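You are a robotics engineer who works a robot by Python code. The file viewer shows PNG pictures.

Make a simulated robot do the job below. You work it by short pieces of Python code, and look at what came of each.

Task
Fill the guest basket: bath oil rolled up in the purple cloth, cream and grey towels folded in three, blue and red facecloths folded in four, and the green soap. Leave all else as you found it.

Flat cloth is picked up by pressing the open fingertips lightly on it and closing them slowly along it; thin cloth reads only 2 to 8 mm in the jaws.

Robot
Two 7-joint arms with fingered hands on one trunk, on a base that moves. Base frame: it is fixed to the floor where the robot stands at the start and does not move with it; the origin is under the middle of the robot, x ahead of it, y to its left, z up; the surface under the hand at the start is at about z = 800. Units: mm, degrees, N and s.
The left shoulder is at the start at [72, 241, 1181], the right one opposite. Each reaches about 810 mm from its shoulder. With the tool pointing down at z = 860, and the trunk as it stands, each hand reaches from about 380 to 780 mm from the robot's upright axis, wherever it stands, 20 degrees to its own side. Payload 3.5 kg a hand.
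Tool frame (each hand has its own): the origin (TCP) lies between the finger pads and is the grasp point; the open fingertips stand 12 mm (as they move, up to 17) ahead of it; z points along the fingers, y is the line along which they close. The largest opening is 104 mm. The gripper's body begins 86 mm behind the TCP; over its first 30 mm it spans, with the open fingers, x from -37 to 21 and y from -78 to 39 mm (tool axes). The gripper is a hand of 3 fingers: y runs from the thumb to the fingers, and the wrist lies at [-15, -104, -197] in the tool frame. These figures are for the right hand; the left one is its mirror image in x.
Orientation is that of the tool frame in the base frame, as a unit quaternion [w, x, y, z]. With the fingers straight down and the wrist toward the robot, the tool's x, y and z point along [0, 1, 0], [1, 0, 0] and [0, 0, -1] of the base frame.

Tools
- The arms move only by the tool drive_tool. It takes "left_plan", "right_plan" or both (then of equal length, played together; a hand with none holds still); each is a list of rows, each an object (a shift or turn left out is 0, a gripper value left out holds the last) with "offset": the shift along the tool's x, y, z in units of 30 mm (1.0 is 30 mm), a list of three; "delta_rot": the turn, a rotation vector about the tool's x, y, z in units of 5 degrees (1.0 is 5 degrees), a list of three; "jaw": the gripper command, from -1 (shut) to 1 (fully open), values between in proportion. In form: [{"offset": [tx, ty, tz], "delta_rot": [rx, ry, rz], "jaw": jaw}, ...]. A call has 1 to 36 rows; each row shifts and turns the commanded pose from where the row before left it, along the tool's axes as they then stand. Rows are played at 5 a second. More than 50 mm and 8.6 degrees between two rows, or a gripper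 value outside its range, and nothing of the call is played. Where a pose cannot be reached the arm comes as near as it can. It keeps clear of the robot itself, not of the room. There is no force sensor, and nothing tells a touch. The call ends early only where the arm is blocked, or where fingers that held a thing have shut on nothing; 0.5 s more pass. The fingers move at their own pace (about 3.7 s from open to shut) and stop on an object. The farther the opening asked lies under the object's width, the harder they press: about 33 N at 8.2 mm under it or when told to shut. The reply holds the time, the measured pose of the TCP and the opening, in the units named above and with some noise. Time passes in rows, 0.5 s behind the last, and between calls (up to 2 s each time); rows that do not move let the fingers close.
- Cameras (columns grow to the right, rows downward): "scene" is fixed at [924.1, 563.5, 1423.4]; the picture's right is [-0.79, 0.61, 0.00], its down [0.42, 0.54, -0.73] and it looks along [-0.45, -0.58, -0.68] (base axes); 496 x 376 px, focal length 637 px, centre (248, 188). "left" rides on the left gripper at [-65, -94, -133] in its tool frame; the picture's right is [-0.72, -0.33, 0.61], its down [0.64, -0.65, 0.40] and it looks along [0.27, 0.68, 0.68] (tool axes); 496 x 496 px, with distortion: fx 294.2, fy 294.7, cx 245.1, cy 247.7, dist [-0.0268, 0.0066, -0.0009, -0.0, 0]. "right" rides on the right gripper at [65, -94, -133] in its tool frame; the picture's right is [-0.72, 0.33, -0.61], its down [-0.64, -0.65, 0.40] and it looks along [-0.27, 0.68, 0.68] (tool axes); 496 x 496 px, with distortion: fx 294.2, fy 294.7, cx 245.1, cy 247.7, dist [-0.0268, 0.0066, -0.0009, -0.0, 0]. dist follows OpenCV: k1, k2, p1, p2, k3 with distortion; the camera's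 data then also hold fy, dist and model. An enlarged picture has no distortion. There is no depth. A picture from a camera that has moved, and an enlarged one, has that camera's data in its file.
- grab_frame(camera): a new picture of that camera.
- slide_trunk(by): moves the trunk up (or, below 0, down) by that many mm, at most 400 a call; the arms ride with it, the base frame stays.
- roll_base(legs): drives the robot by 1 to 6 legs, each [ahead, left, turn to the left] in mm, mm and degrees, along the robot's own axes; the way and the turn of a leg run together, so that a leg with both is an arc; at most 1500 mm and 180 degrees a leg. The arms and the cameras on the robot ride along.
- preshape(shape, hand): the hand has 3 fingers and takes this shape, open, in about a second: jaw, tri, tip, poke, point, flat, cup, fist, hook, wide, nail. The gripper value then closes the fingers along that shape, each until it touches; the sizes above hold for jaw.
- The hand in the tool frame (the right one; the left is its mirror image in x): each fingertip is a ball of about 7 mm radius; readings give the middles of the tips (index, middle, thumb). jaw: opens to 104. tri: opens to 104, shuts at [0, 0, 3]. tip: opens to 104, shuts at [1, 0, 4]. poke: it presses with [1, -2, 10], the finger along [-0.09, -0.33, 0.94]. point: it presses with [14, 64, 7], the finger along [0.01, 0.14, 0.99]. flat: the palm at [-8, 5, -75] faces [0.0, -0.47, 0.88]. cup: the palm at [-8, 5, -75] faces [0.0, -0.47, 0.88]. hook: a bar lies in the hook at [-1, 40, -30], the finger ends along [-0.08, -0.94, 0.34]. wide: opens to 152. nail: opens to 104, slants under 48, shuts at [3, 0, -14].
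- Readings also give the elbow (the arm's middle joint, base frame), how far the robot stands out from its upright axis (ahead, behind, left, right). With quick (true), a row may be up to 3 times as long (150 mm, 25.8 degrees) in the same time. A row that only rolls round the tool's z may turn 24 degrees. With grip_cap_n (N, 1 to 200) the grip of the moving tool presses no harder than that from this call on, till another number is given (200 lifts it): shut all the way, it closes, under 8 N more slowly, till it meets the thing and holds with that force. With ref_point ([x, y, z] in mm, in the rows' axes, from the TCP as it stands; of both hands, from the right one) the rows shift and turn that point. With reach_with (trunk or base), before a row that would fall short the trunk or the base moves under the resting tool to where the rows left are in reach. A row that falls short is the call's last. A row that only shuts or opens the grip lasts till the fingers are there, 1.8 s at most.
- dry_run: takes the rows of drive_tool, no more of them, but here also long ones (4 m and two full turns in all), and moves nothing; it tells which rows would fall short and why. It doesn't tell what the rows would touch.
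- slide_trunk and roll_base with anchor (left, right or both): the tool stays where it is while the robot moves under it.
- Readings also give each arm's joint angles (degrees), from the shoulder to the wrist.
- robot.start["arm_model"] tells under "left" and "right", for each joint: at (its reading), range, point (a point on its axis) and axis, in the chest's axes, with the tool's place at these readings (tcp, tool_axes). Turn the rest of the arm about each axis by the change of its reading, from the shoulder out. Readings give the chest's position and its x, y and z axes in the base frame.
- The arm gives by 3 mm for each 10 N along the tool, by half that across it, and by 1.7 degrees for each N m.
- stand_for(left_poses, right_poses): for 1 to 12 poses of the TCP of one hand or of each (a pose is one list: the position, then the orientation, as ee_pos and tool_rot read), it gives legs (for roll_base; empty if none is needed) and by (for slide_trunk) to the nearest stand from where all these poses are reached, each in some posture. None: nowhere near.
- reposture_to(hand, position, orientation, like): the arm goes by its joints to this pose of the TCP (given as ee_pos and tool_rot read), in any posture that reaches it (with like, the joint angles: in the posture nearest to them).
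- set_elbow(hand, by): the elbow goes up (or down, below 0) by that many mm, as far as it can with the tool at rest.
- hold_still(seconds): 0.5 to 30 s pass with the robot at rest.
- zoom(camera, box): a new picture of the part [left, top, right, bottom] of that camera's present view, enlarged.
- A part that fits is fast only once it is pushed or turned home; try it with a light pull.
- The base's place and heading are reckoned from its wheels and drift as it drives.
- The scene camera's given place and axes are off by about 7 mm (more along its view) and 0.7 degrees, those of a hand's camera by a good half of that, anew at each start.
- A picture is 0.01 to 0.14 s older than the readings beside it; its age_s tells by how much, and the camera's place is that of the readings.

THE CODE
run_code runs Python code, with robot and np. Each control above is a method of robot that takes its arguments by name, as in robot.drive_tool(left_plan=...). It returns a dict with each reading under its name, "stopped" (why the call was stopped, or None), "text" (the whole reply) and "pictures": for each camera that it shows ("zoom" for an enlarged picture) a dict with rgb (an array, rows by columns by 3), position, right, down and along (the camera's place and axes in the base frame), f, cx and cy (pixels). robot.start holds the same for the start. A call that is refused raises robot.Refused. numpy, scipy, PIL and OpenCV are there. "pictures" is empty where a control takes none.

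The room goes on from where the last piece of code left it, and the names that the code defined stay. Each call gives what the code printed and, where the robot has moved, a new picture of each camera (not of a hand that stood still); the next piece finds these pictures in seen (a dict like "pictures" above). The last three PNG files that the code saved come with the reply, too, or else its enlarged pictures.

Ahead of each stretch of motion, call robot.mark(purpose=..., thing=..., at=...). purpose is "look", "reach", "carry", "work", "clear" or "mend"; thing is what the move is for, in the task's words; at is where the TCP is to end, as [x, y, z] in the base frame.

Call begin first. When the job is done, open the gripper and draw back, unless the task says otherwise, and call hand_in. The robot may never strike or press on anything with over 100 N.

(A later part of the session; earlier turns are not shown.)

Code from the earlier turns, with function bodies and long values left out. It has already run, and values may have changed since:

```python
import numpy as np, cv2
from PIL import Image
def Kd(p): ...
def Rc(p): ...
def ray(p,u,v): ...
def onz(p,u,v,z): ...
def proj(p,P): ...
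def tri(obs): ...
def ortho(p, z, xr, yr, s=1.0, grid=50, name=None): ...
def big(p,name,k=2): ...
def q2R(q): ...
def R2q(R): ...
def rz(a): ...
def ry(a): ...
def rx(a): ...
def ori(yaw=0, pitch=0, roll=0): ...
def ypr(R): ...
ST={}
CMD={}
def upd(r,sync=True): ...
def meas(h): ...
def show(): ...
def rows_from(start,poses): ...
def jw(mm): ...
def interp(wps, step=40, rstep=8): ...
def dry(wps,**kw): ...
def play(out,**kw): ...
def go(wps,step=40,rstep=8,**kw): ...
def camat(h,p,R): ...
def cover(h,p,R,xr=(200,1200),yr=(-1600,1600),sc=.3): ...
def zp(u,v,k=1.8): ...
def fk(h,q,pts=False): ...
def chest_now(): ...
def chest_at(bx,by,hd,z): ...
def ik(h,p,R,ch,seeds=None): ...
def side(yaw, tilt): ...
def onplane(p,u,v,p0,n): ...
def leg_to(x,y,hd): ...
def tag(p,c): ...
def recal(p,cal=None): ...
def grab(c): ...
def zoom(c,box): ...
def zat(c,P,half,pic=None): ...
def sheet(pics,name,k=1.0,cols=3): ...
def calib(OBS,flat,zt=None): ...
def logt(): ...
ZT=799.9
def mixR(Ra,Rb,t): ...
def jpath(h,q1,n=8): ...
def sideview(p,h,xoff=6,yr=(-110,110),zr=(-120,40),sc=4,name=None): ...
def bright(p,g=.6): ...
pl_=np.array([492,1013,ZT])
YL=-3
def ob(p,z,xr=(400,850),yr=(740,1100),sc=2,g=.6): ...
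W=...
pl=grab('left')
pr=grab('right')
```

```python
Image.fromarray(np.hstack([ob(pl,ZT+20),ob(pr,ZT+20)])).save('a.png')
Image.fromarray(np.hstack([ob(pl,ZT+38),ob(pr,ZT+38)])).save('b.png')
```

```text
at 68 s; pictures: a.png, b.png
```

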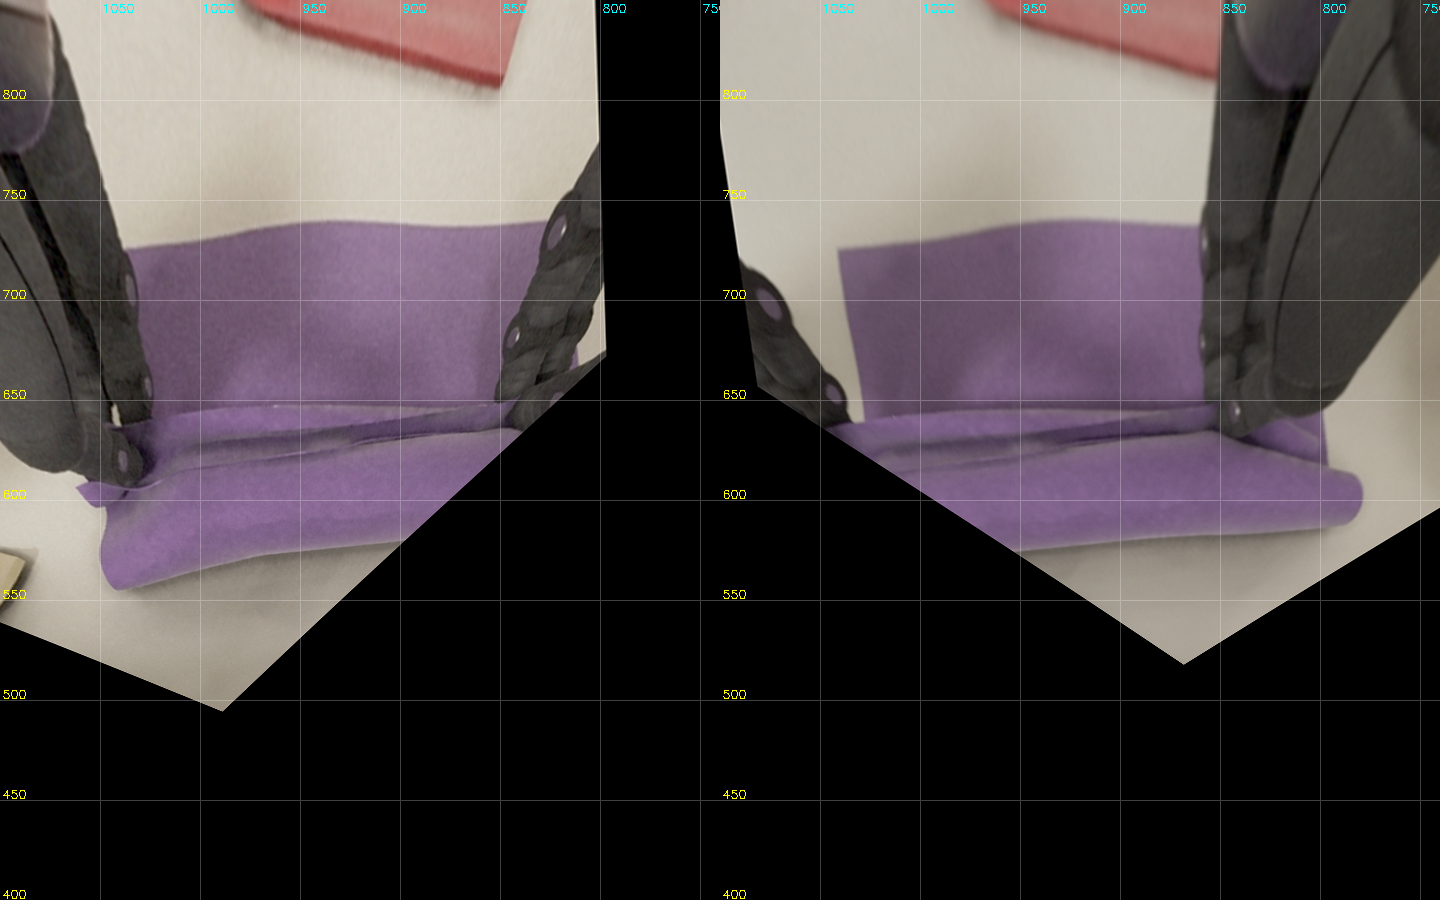

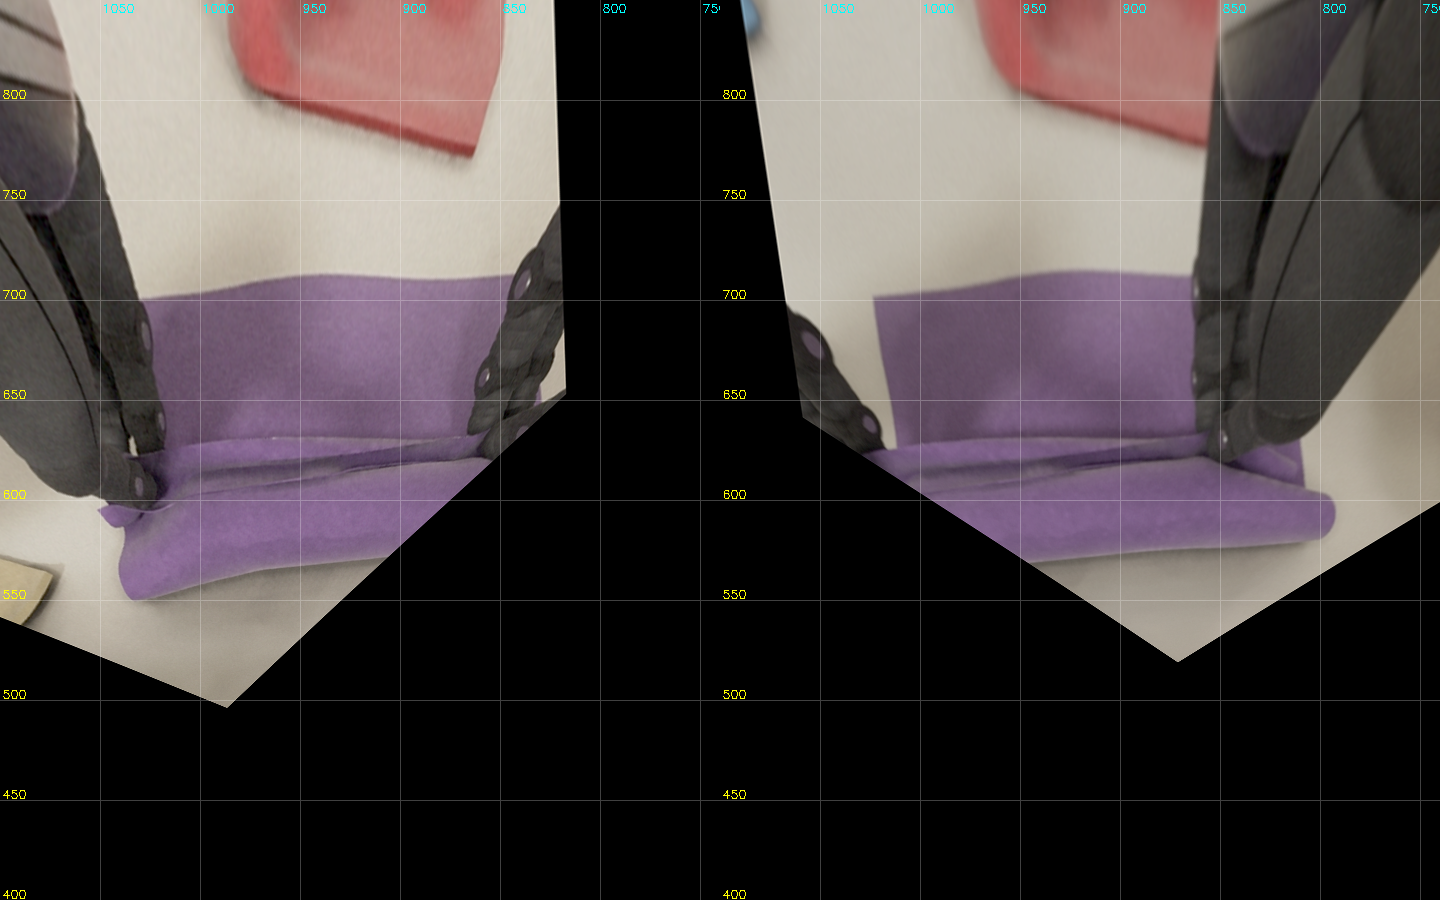

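```python
r=go([{'right':([650,852,820],None),'left':([632,1031,820],None)}],step=9); show()
robot.mark(purpose='clear',thing='purple cloth',at=[640,850,900])
r=go([{'right':(None,None,jw(24)),'left':(None,None,jw(24))}]); print(ST['left_opening'],ST['right_opening'])
r=go([{'right':([658,848,850],None),'left':([638,1036,850],None),'step':10},{'right':([620,845,920],None),'left':([600,1070,930],ori(-25,0)),'step':25}]); show()
pl=grab('left');pr=grab('right')
sheet([bright(pl),bright(pr)],'a.png',1.7,2)
```

```text
left [ 632.6 1030.3  820.8] ypr [-3.2  0.  -0.2] open 8.0 jaw q [57.7, 29.9, -61.6, 99.7, 23.8, -80.0, 59.9] elb [381.0, 1287.0, 990.0]
right [649.4 852.2 819.9] ypr [13.1 -0.  -0.2] open 6.8 jaw q [92.7, 18.9, -108.2, 82.9, 49.3, -48.5, 67.4] elb [400.0, 602.0, 1119.0]
base [55.9, 942.2, -5.4] trunk [-258.0, 496.0] chest [116.9, 939.9, 1165.0] t 69.7 stopped None
22.0 26.6
left [ 600.  1069.5  931.5] ypr [-25.2   0.1   0.1] open 22.0 jaw q [65.2, 45.1, -53.7, 115.4, 49.4, -79.5, 37.8] elb [373.0, 1357.0, 1047.0]
right [619.6 844.5 920. ] ypr [13.1  0.1 -0.1] open 22.4 jaw q [103.9, 26.0, -104.1, 98.8, 57.3, -58.7, 67.5] elb [388.0, 567.0, 1177.0]
base [55.9, 942.2, -5.4] trunk [-258.0, 496.0] chest [117.2, 939.7, 1164.8] t 73.3 stopped None
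at 73 s; pictures: scene, right, left, a.png
```

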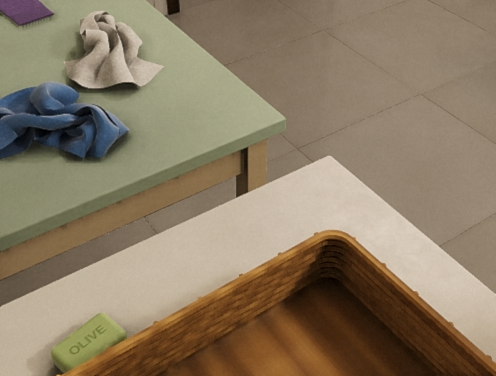

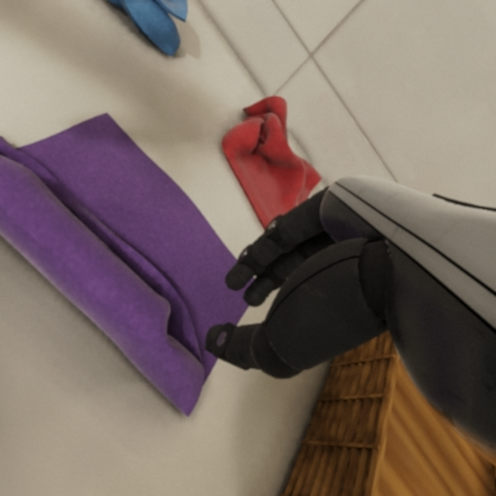

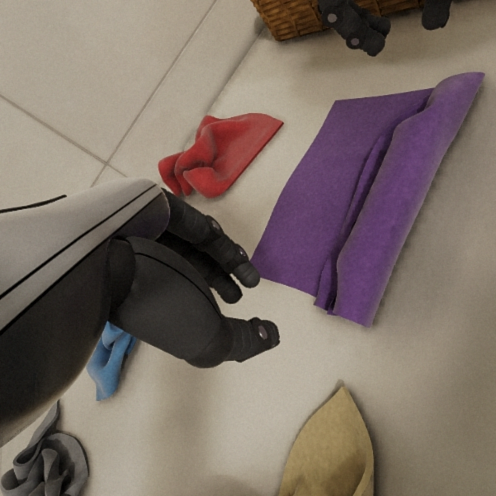

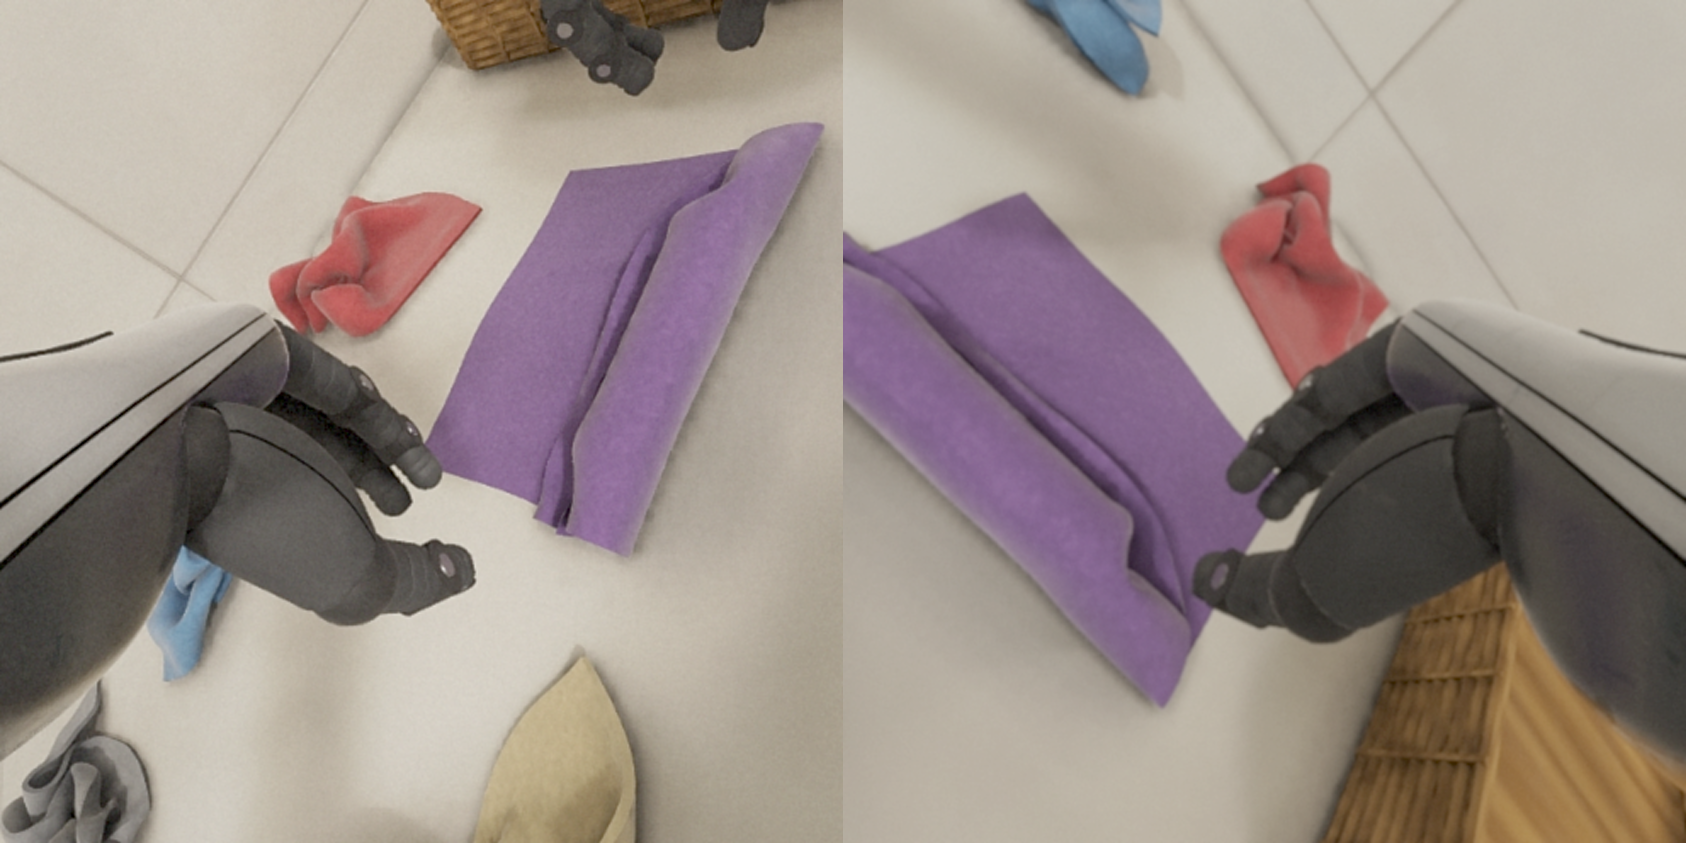

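```python
Image.fromarray(np.hstack([ob(pl,ZT+20),ob(pl,ZT+2)])).save('a.png')
robot.mark(purpose='reach',thing='purple cloth with the bath oil, to roll it',at=[510,925,830])
r=upd(robot.preshape(shape='flat',hand='right')); print(ST['right_fingertips'],ST['right_opening'])
RY=5
W=[{'left':([600,1190,900],ori(-50,8)),'right':([520,920,890],ori(RY,28))}]
print(dry(W+[{'right':([500,920,825],ori(RY,28))},{'right':([780,945,825],ori(RY,28))}]))
```

```text
[[10.2, 93.1, -20.1], [-11.1, 102.7, -15.5], [45.5, 54.2, -45.9]] 96.1
every row is in reach
left fingertips at the last pose, as now bent (base frame): [[608.0, 1172.0, 899.0], [621.0, 1182.0, 899.0], [588.0, 1205.0, 895.0]]
right fingertips at the last pose, as now bent (base frame): [[851.0, 963.0, 887.0], [864.0, 942.0, 887.0], [802.0, 994.0, 891.0]]
at 74 s; pictures: scene, right, a.png
```

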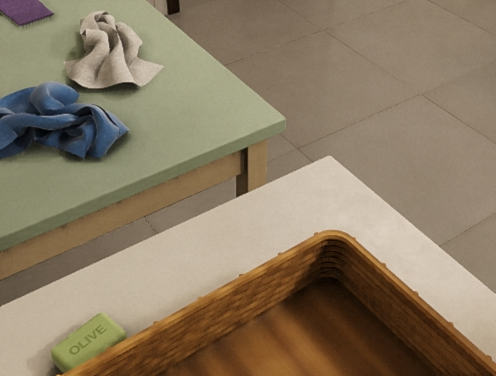

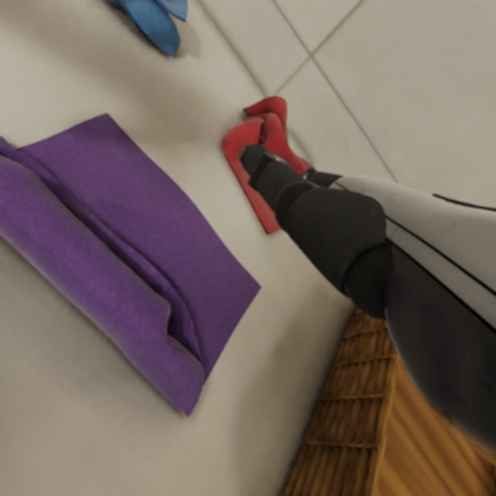

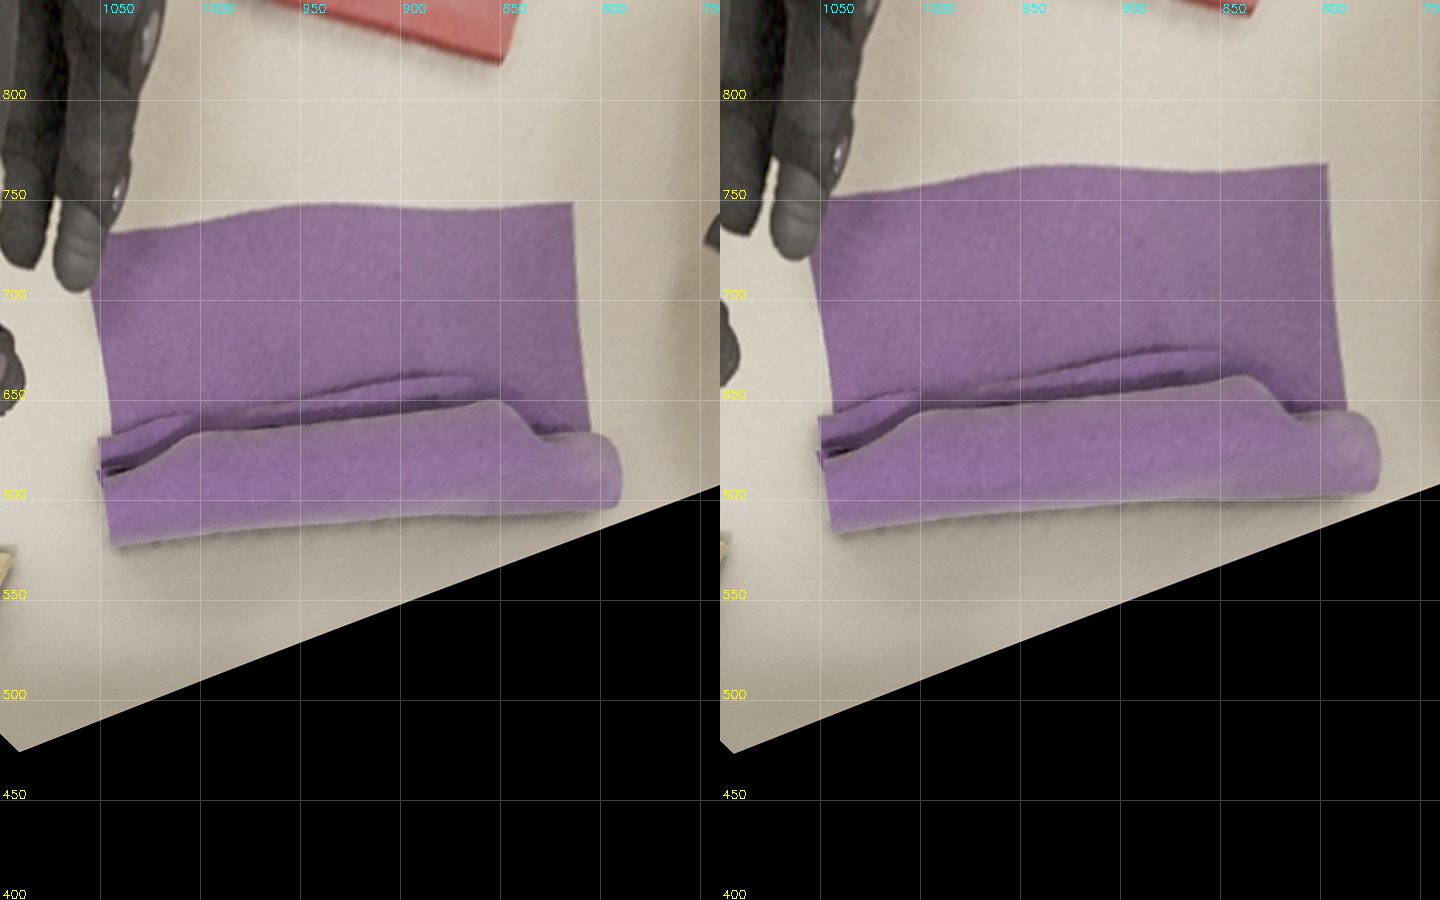

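```python
rd=rz(RY)[:,0];rw=rz(RY)[:,1];RC=np.array([612,925,ZT])
Rf=ori(RY,32)
P1=RC-rd*62+[0,0,22]
W=[{'left':([600,1190,915],ori(-55,8)),'right':(P1+[0,0,5],Rf)}]
W=[{'left':([600,1150,925],ori(-42,4)),'right':([580,880,880],ori(RY+4,18))}]+W
print(dry(W))
r=go(W,step=30); show()
pl=grab('left'); z=zat('left',P1+[-20,0,70],200,pl)
sideview(z,'right',xoff=10,yr=(-130,130),zr=(-150,40),sc=4,name='a.png'); big(dict(rgb=bright(z)),'b.png',1.8)
```

```text
every row is in reach
left fingertips at the last pose, as now bent (base frame): [[606.0, 1171.0, 914.0], [620.0, 1181.0, 914.0], [589.0, 1206.0, 910.0]]
right fingertips at the last pose, as now bent (base frame): [[617.0, 937.0, 894.0], [630.0, 916.0, 895.0], [567.0, 968.0, 894.0]]
left [ 600.3 1190.1  916.1] ypr [-54.9   8.2   0.3] open 22.0 jaw q [53.4, 67.0, -44.3, 103.4, 92.7, -53.9, -26.4] elb [290.0, 1437.0, 1077.0]
right [549.8 919.5 827. ] ypr [ 5.2 32.1 -0.2] open 0.0 flat q [80.1, 12.9, -116.8, 110.2, -8.1, -89.4, 111.5] elb [390.0, 632.0, 1049.0]
base [55.9, 942.2, -5.4] trunk [-258.0, 496.0] chest [117.2, 939.7, 1164.0] t 75.9 stopped None
at 76 s; pictures: scene, right, left, a.png, b.png
```

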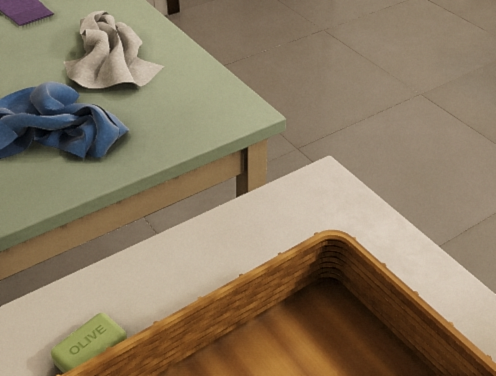

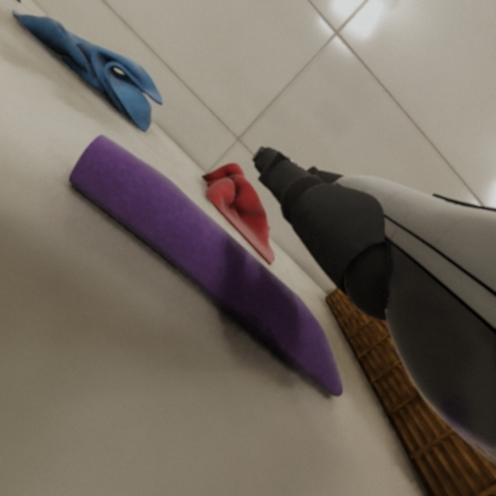

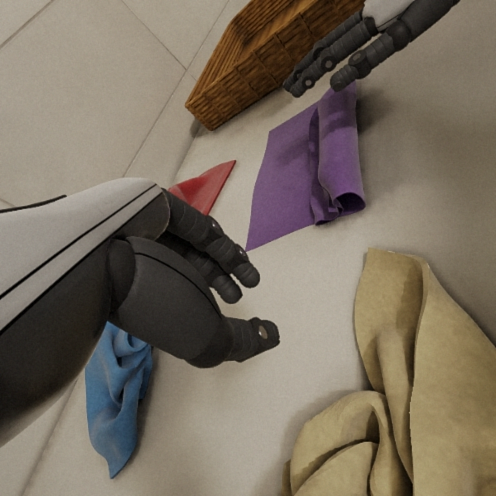

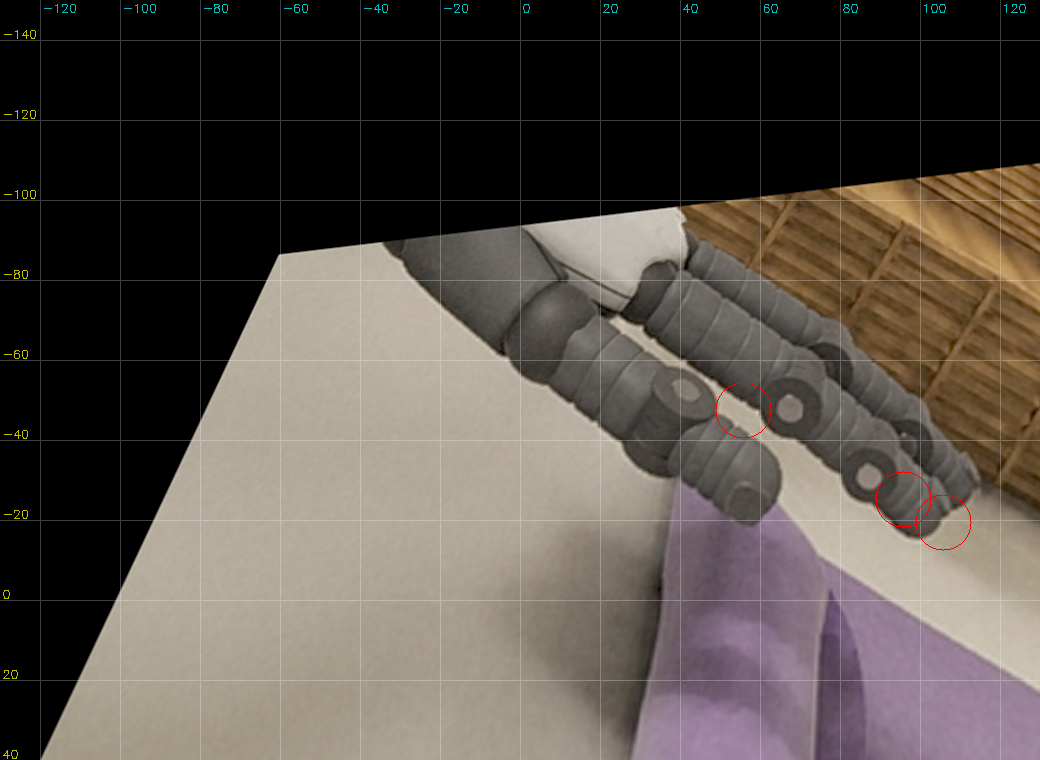

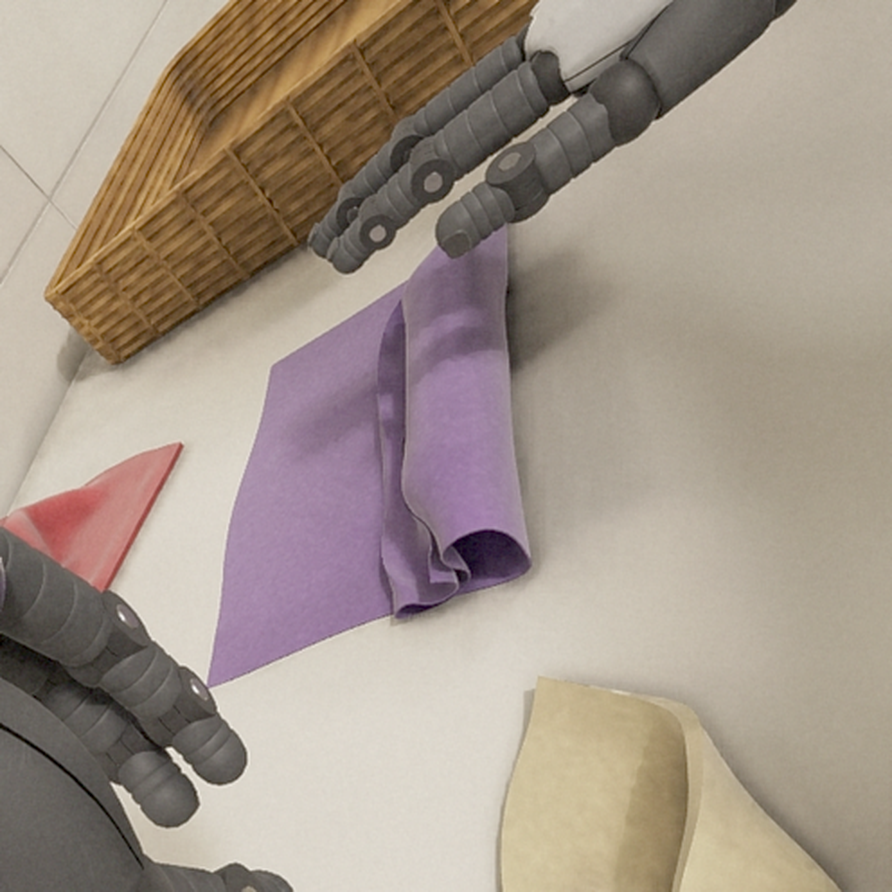

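```python
def hprof(f):
    hf=65+max(0,68-f)*0.10
    d=f-22.3
    ht=62.5+(29-np.sqrt(29**2-d*d)) if 0<d<28 else (999 if d>0 else 62.5+max(d,-58)*0.072)
    return min(hf,ht)
def top(s): return 842.5+np.interp(s,[0,20,50,100,150],[0,0,3,4,5])
def rollpose(s,f0=64,press=2.5,s0=0):
    p=RC+rd*(s0-f0+2*(s-s0))-rw*18; p[2]=top(s)-hprof(f0-(s-s0))-press; return p
print(dry([{'right':(rollpose(s_),Rf)} for s_ in(0,40,80,130)]))
robot.mark(purpose='work',thing='roll the bath oil up in the purple cloth',at=[float(a) for a in rollpose(125)])
r=go([{'right':(rollpose(0)+[0,0,12],Rf),'step':20},{'right':(rollpose(0),Rf),'step':4}]); show(); print(CMD['right'][0],ST['right_fingertips'])
z=zat('left',[630,925,830],150); big(dict(rgb=bright(z)),'a.png',1.8)
```

```text
right hand would fall short: row 4 (row 4: the arm is stretched; short by 18.0 mm and 0.0 degrees; the last pose is in reach with the trunk moved by -100.0 mm; with reach_with the robot looks for a place from which the rows are in reach)
right fingertips at the last pose, as now bent (base frame): [[876.0, 942.0, 858.0], [889.0, 922.0, 859.0], [828.0, 968.0, 856.0]]
left [ 600.3 1190.   916. ] ypr [-54.9   8.    0.2] open 22.0 jaw q [53.4, 66.9, -44.4, 103.4, 92.5, -53.9, -26.3] elb [290.0, 1437.0, 1077.0]
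right [549.2 901.8 774.7] ypr [ 5.3 32.  -0.2] open 0.0 flat q [75.0, 14.0, -120.8, 103.6, -14.5, -84.9, 116.0] elb [377.0, 627.0, 1025.0]
base [55.9, 942.2, -5.4] trunk [-258.0, 496.0] chest [117.1, 939.8, 1164.4] t 77.6 stopped None
[549.81234269 901.4905279  774.6       ] [[10.3, 97.7, -25.8], [-9.9, 105.9, -19.3], [41.1, 55.8, -47.3]]
at 78 s; pictures: scene, right, a.png
```

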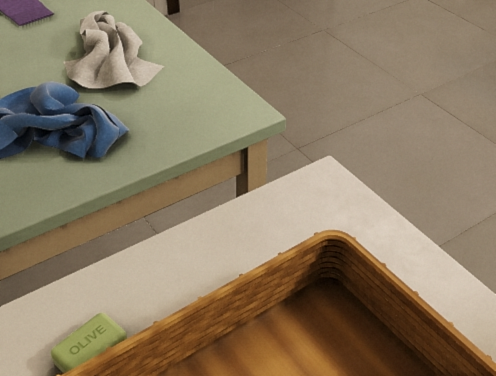

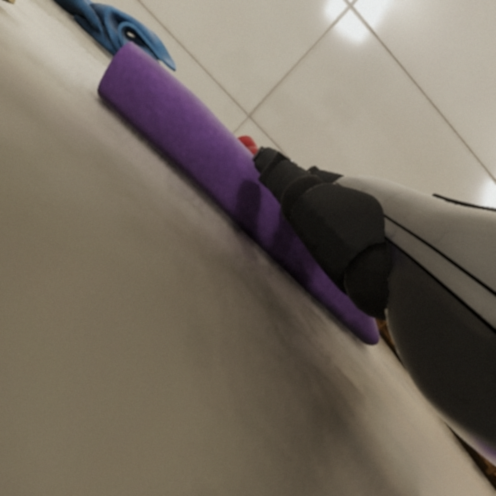

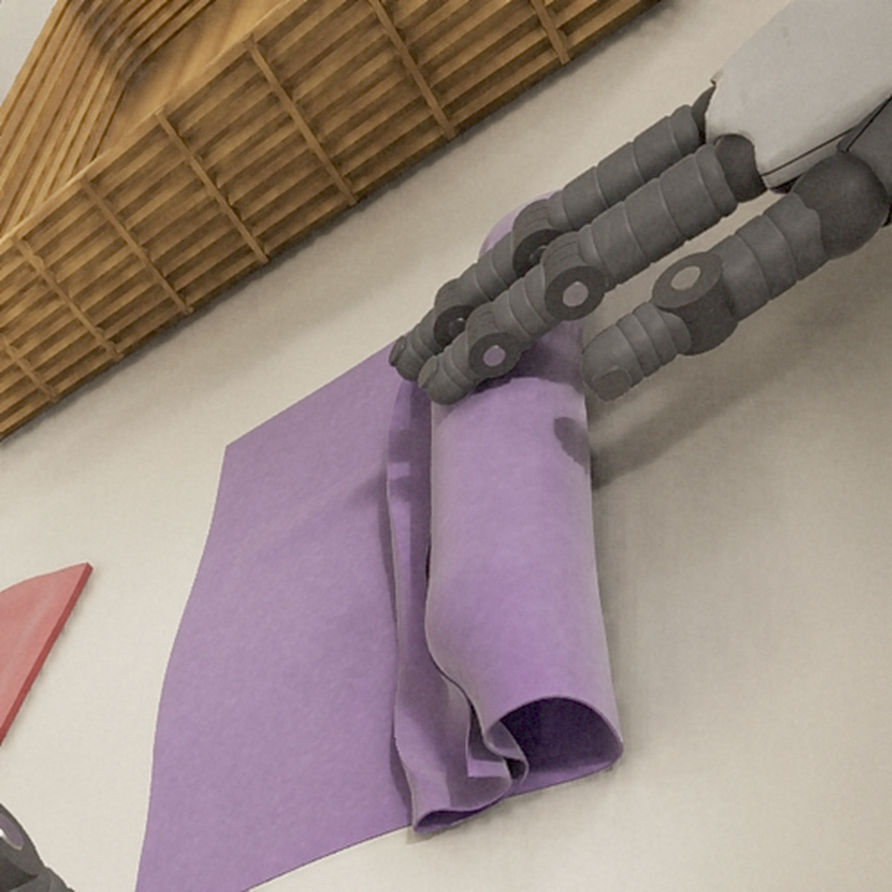

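```python
def planeview(p,O,A,Bv,ar,br,sc=4,g=.6,grid=10):
    a=np.arange(ar[0],ar[1],1/sc);b=np.arange(br[1],br[0],-1/sc)
    Bg,Ag=np.meshgrid(b,a,indexing='ij');W=np.array(O)+Ag[...,None]*np.array(A)+Bg[...,None]*np.array(Bv)
    uv=np.nan_to_num(proj(p,W),nan=-100).astype(np.float32)
    im=bright(cv2.remap(p['rgb'],uv[...,0],uv[...,1],cv2.INTER_CUBIC),g);ov=im.copy()
    for v in range(-1000,1000,grid):
        c=int((v-ar[0])*sc);cv2.line(ov,(c,0),(c,3000),(255,255,255),1);cv2.putText(im,str(v),(c+2,12),0,.35,(0,255,255),1)
        c=int((br[1]-v)*sc);cv2.line(ov,(0,c),(3000,c),(255,255,255),1);cv2.putText(im,str(v),(2,c-2),0,.35,(255,255,0),1)
    return cv2.addWeighted(im,.8,ov,.2,0)
z=zoom('right',[90,30,390,330])
Image.fromarray(planeview(z,RC,-rw,[0,0,1],(-150,60),(-20,90),5)).save('a.png')
P,R=meas('right');print([ (P+R@np.array(t)).round(1) for t in ST['right_fingertips']])
```

```text
[array([617.1, 918.5, 848.4]), array([629.3, 899.3, 847.3]), array([567.6, 944.9, 844.3])]
at 78 s; pictures: a.png
```

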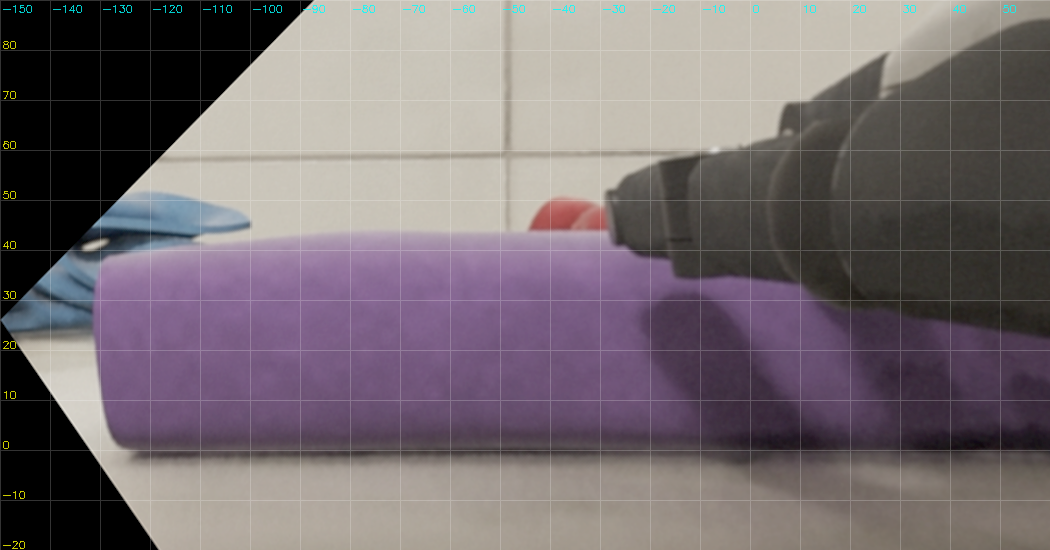

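```python
r=go([{'right':(rollpose(0,press=4),Rf)}]+[{'right':(rollpose(s_,press=4),Rf)} for s_ in np.arange(5,46,5)]); show(); print(CMD['right'][0],ST['right_fingertips'])
z=zat('left',[660,930,830],150); big(dict(rgb=bright(z)),'a.png',1.8)
```

```text
left [ 600.1 1190.   916. ] ypr [-54.9   8.    0.3] open 22.0 jaw q [53.4, 66.9, -44.4, 103.4, 92.5, -53.9, -26.3] elb [290.0, 1437.0, 1077.0]
right [639.8 909.7 780.7] ypr [ 5.1 32.2  0. ] open 0.0 flat q [75.9, 11.1, -113.4, 85.9, -11.0, -68.1, 112.4] elb [384.0, 643.0, 1030.9]
base [55.9, 942.2, -5.4] trunk [-258.0, 496.0] chest [116.8, 939.8, 1164.6] t 80.1 stopped None
[639.46986552 909.33454475 778.7376    ] [[12.1, 96.3, -24.7], [-9.9, 105.9, -19.3], [37.9, 57.7, -46.6]]
at 80 s; pictures: scene, right, a.png
```

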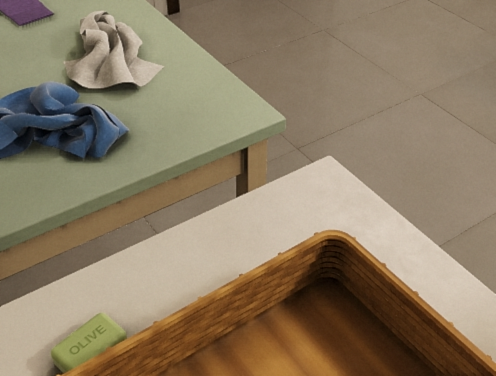

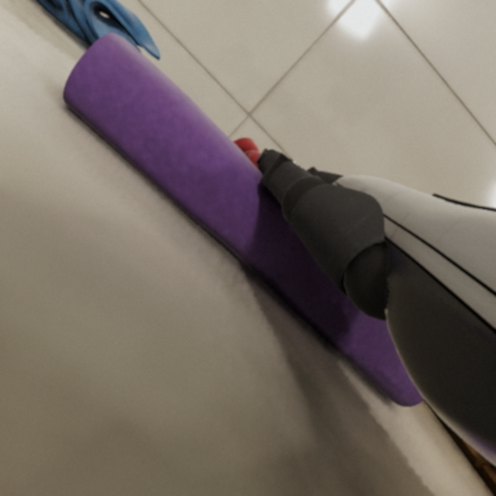

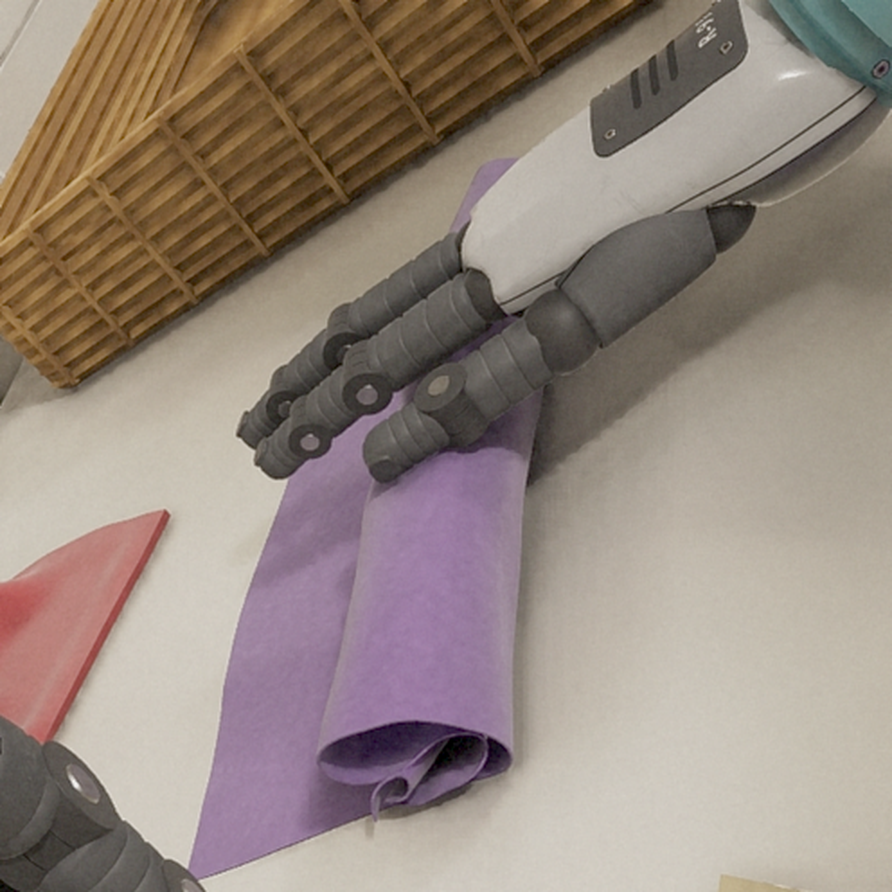

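```python
pl=grab('left')
Image.fromarray(np.hstack([ob(z,ZT+22,(520,850)),ob(z,ZT+1,(520,850))])).save('a.png')
z2=zoom('right',[50,10,450,410])
Image.fromarray(planeview(z2,RC+rd*45,-rw,[0,0,1],(-150,150),(-20,90),4)).save('b.png')
```

```text
at 80 s; pictures: a.png, b.png
```

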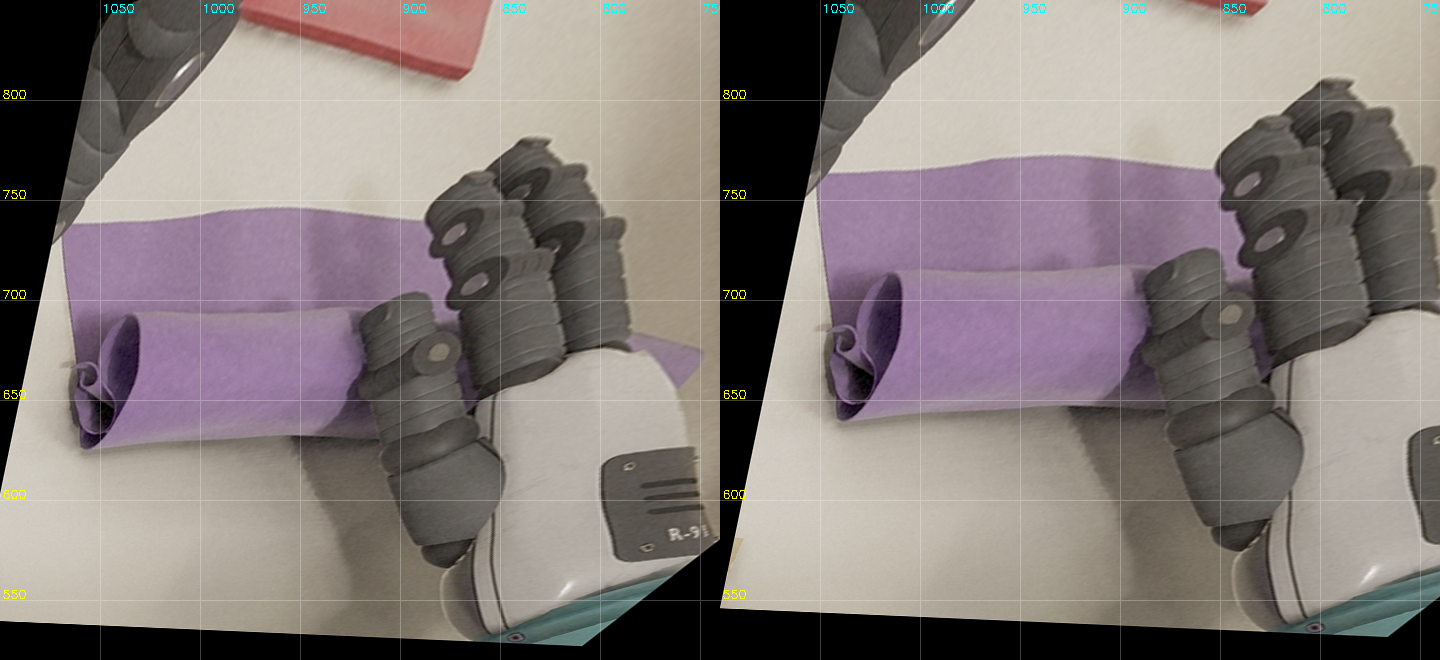

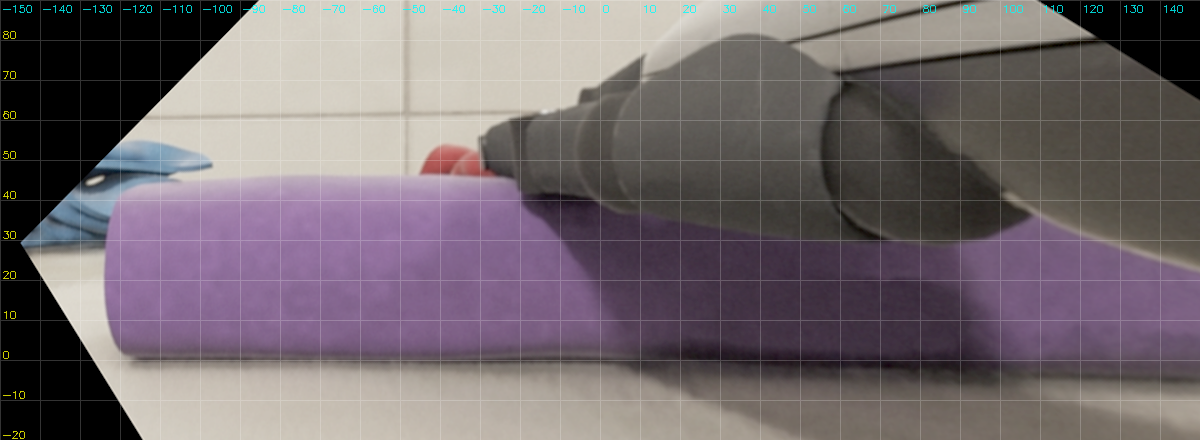

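```python
def rp2(s_):
    p=rollpose(s_,press=3.5); p[1]-=(s_-45)*2*np.sin(np.radians(2.5)); return p
r=go([{'right':(rp2(s_),Rf)} for s_ in np.arange(50,101,5)]); show(); print(CMD['right'][0],ST['right_fingertips'])
z=zat('left',[700,930,830],160); big(dict(rgb=bright(z)),'a.png',1.8)
Image.fromarray(np.hstack([ob(z,ZT+22,(520,850)),ob(z,ZT+1,(520,850))])).save('b.png')
```

```text
left [ 600.2 1190.   916.1] ypr [-54.9   8.    0.3] open 22.0 jaw q [53.4, 66.9, -44.4, 103.4, 92.5, -53.9, -26.3] elb [290.0, 1437.0, 1077.0]
right [748.1 915.6 785.1] ypr [ 5.2 32.  -0.1] open 0.0 flat q [76.8, -0.8, -110.6, 51.9, -5.9, -44.3, 110.6] elb [392.0, 706.0, 1036.0]
base [55.9, 942.2, -5.4] trunk [-258.0, 496.0] chest [116.8, 939.8, 1164.8] t 82.8 stopped None
[749.05128231 914.12354384 784.676     ] [[12.1, 96.3, -24.7], [-9.9, 105.9, -19.3], [41.3, 57.1, -47.3]]
at 83 s; pictures: scene, right, a.png, b.png
```

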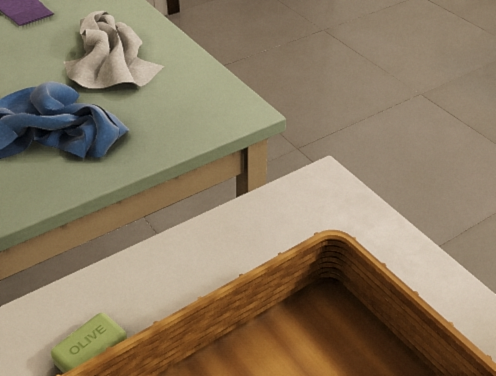

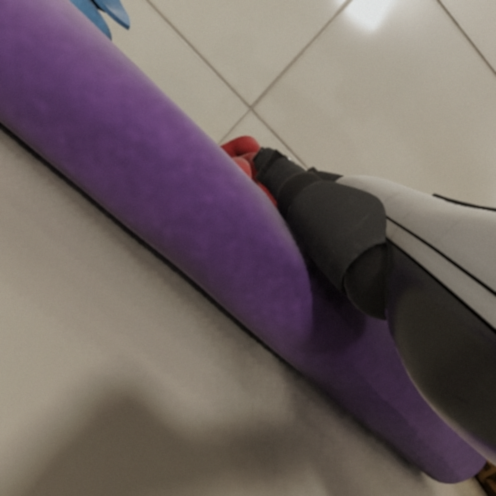

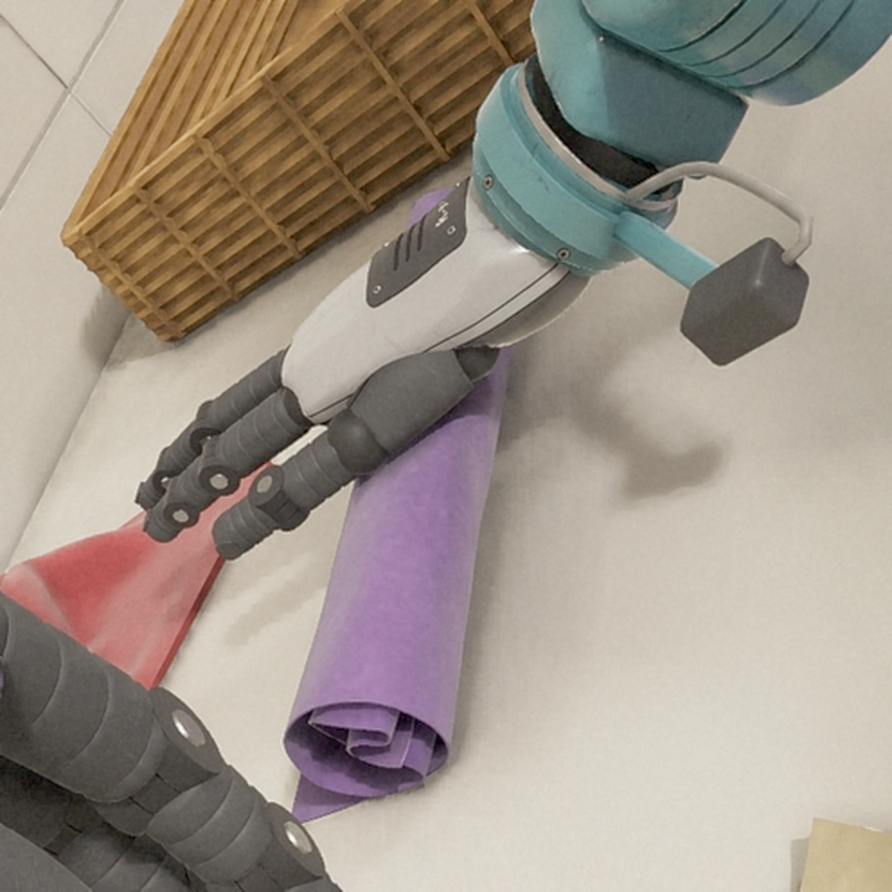

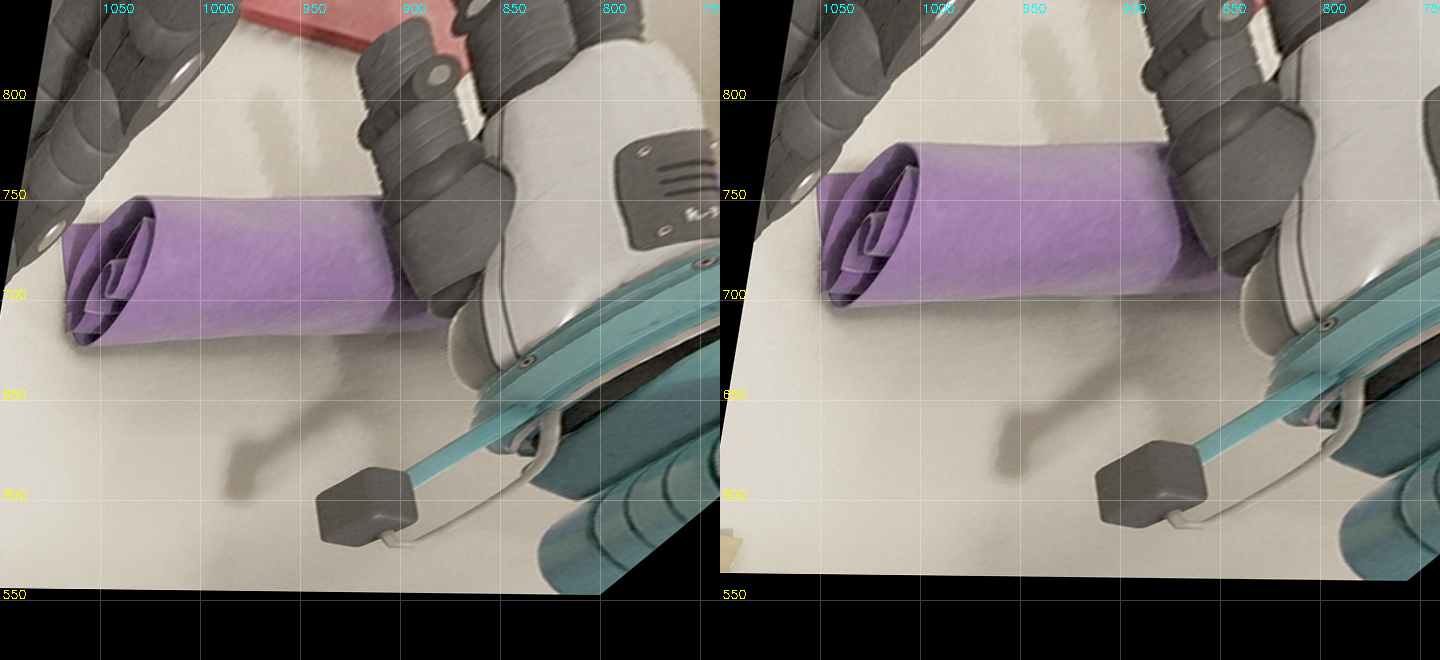

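```python
def rp3(s_):
    p=rp2(s_); p[2]=784.7-np.interp(s_,[100,110,130],[0,0.3,1.5]); return p
for s_ in(115,120,125,130): print(s_,dry([{'right':(rp3(s_),Rf)}])[:130])
for yw in(10,15): print(yw,dry([{'right':(rp3(128),ori(yw,32))}])[:130])
```

```text
115 every row is in reach
right fingertips at the last pose, as now bent (base frame): [[846.0, 934.0, 856.0], [859.0, 913.0, 857.0], 
120 every row is in reach
right fingertips at the last pose, as now bent (base frame): [[856.0, 935.0, 856.0], [869.0, 914.0, 857.0], 
125 right hand would fall short: row 1 (row 1: the arm is stretched; short by 7.0 mm and 0.0 degrees; the last pose is in reach with t
130 right hand would fall short: row 1 (row 1: the arm is stretched; short by 17.0 mm and 0.0 degrees; the last pose is in reach with 
10 right hand would fall short: row 1 (row 1: the arm is stretched; short by 11.0 mm and 1.0 degrees; the last pose is in reach with 
15 right hand would fall short: row 1 (row 1: the arm is stretched; short by 10.0 mm and 2.0 degrees; the last pose is in reach with
at 83 s; pictures: scene
```

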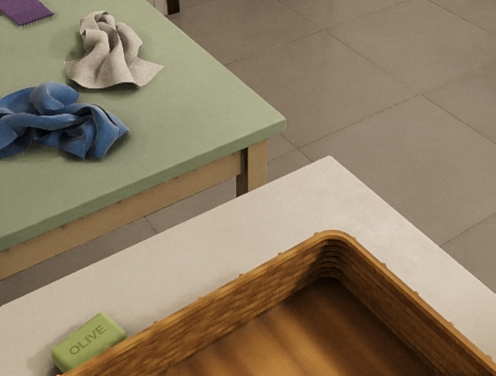

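```python
r=go([{'right':(rp3(s_),Rf)} for s_ in(105,110,115,119)]); print(meas('right')[0]-CMD['right'][0])
robot.mark(purpose='clear',thing='the purple roll',at=[720,925,900])
e=rp3(119)
r=go([{'right':(e+[0,0,14],Rf),'step':7},{'right':([715,925,905],ori(2,12)),'step':30}]); show()
z=zat('left',[735,930,830],170); big(dict(rgb=bright(z)),'a.png',1.8)
pr=grab('right')
Image.fromarray(np.vstack([np.hstack([ob(z,ZT+25,(620,850)),ob(z,ZT+1,(620,850))]),np.hstack([ob(pr,ZT+25,(620,850)),ob(pr,ZT+1,(620,850))])])).save('b.png')
```

```text
[-0.00668084  1.22207466  2.84      ]
left [ 600.3 1190.   915.9] ypr [-54.9   8.    0.3] open 22.0 jaw q [53.5, 67.0, -44.3, 103.6, 92.5, -54.0, -26.2] elb [290.0, 1437.0, 1077.0]
right [714.2 925.5 905.2] ypr [ 2.1 12.2 -0.2] open 0.0 flat q [86.8, 4.7, -87.3, 70.6, 31.9, -65.2, 70.5] elb [411.0, 677.0, 1095.0]
base [55.9, 942.2, -5.4] trunk [-258.0, 496.0] chest [117.5, 939.8, 1163.4] t 86.6 stopped None
at 87 s; pictures: scene, right, a.png, b.png
```

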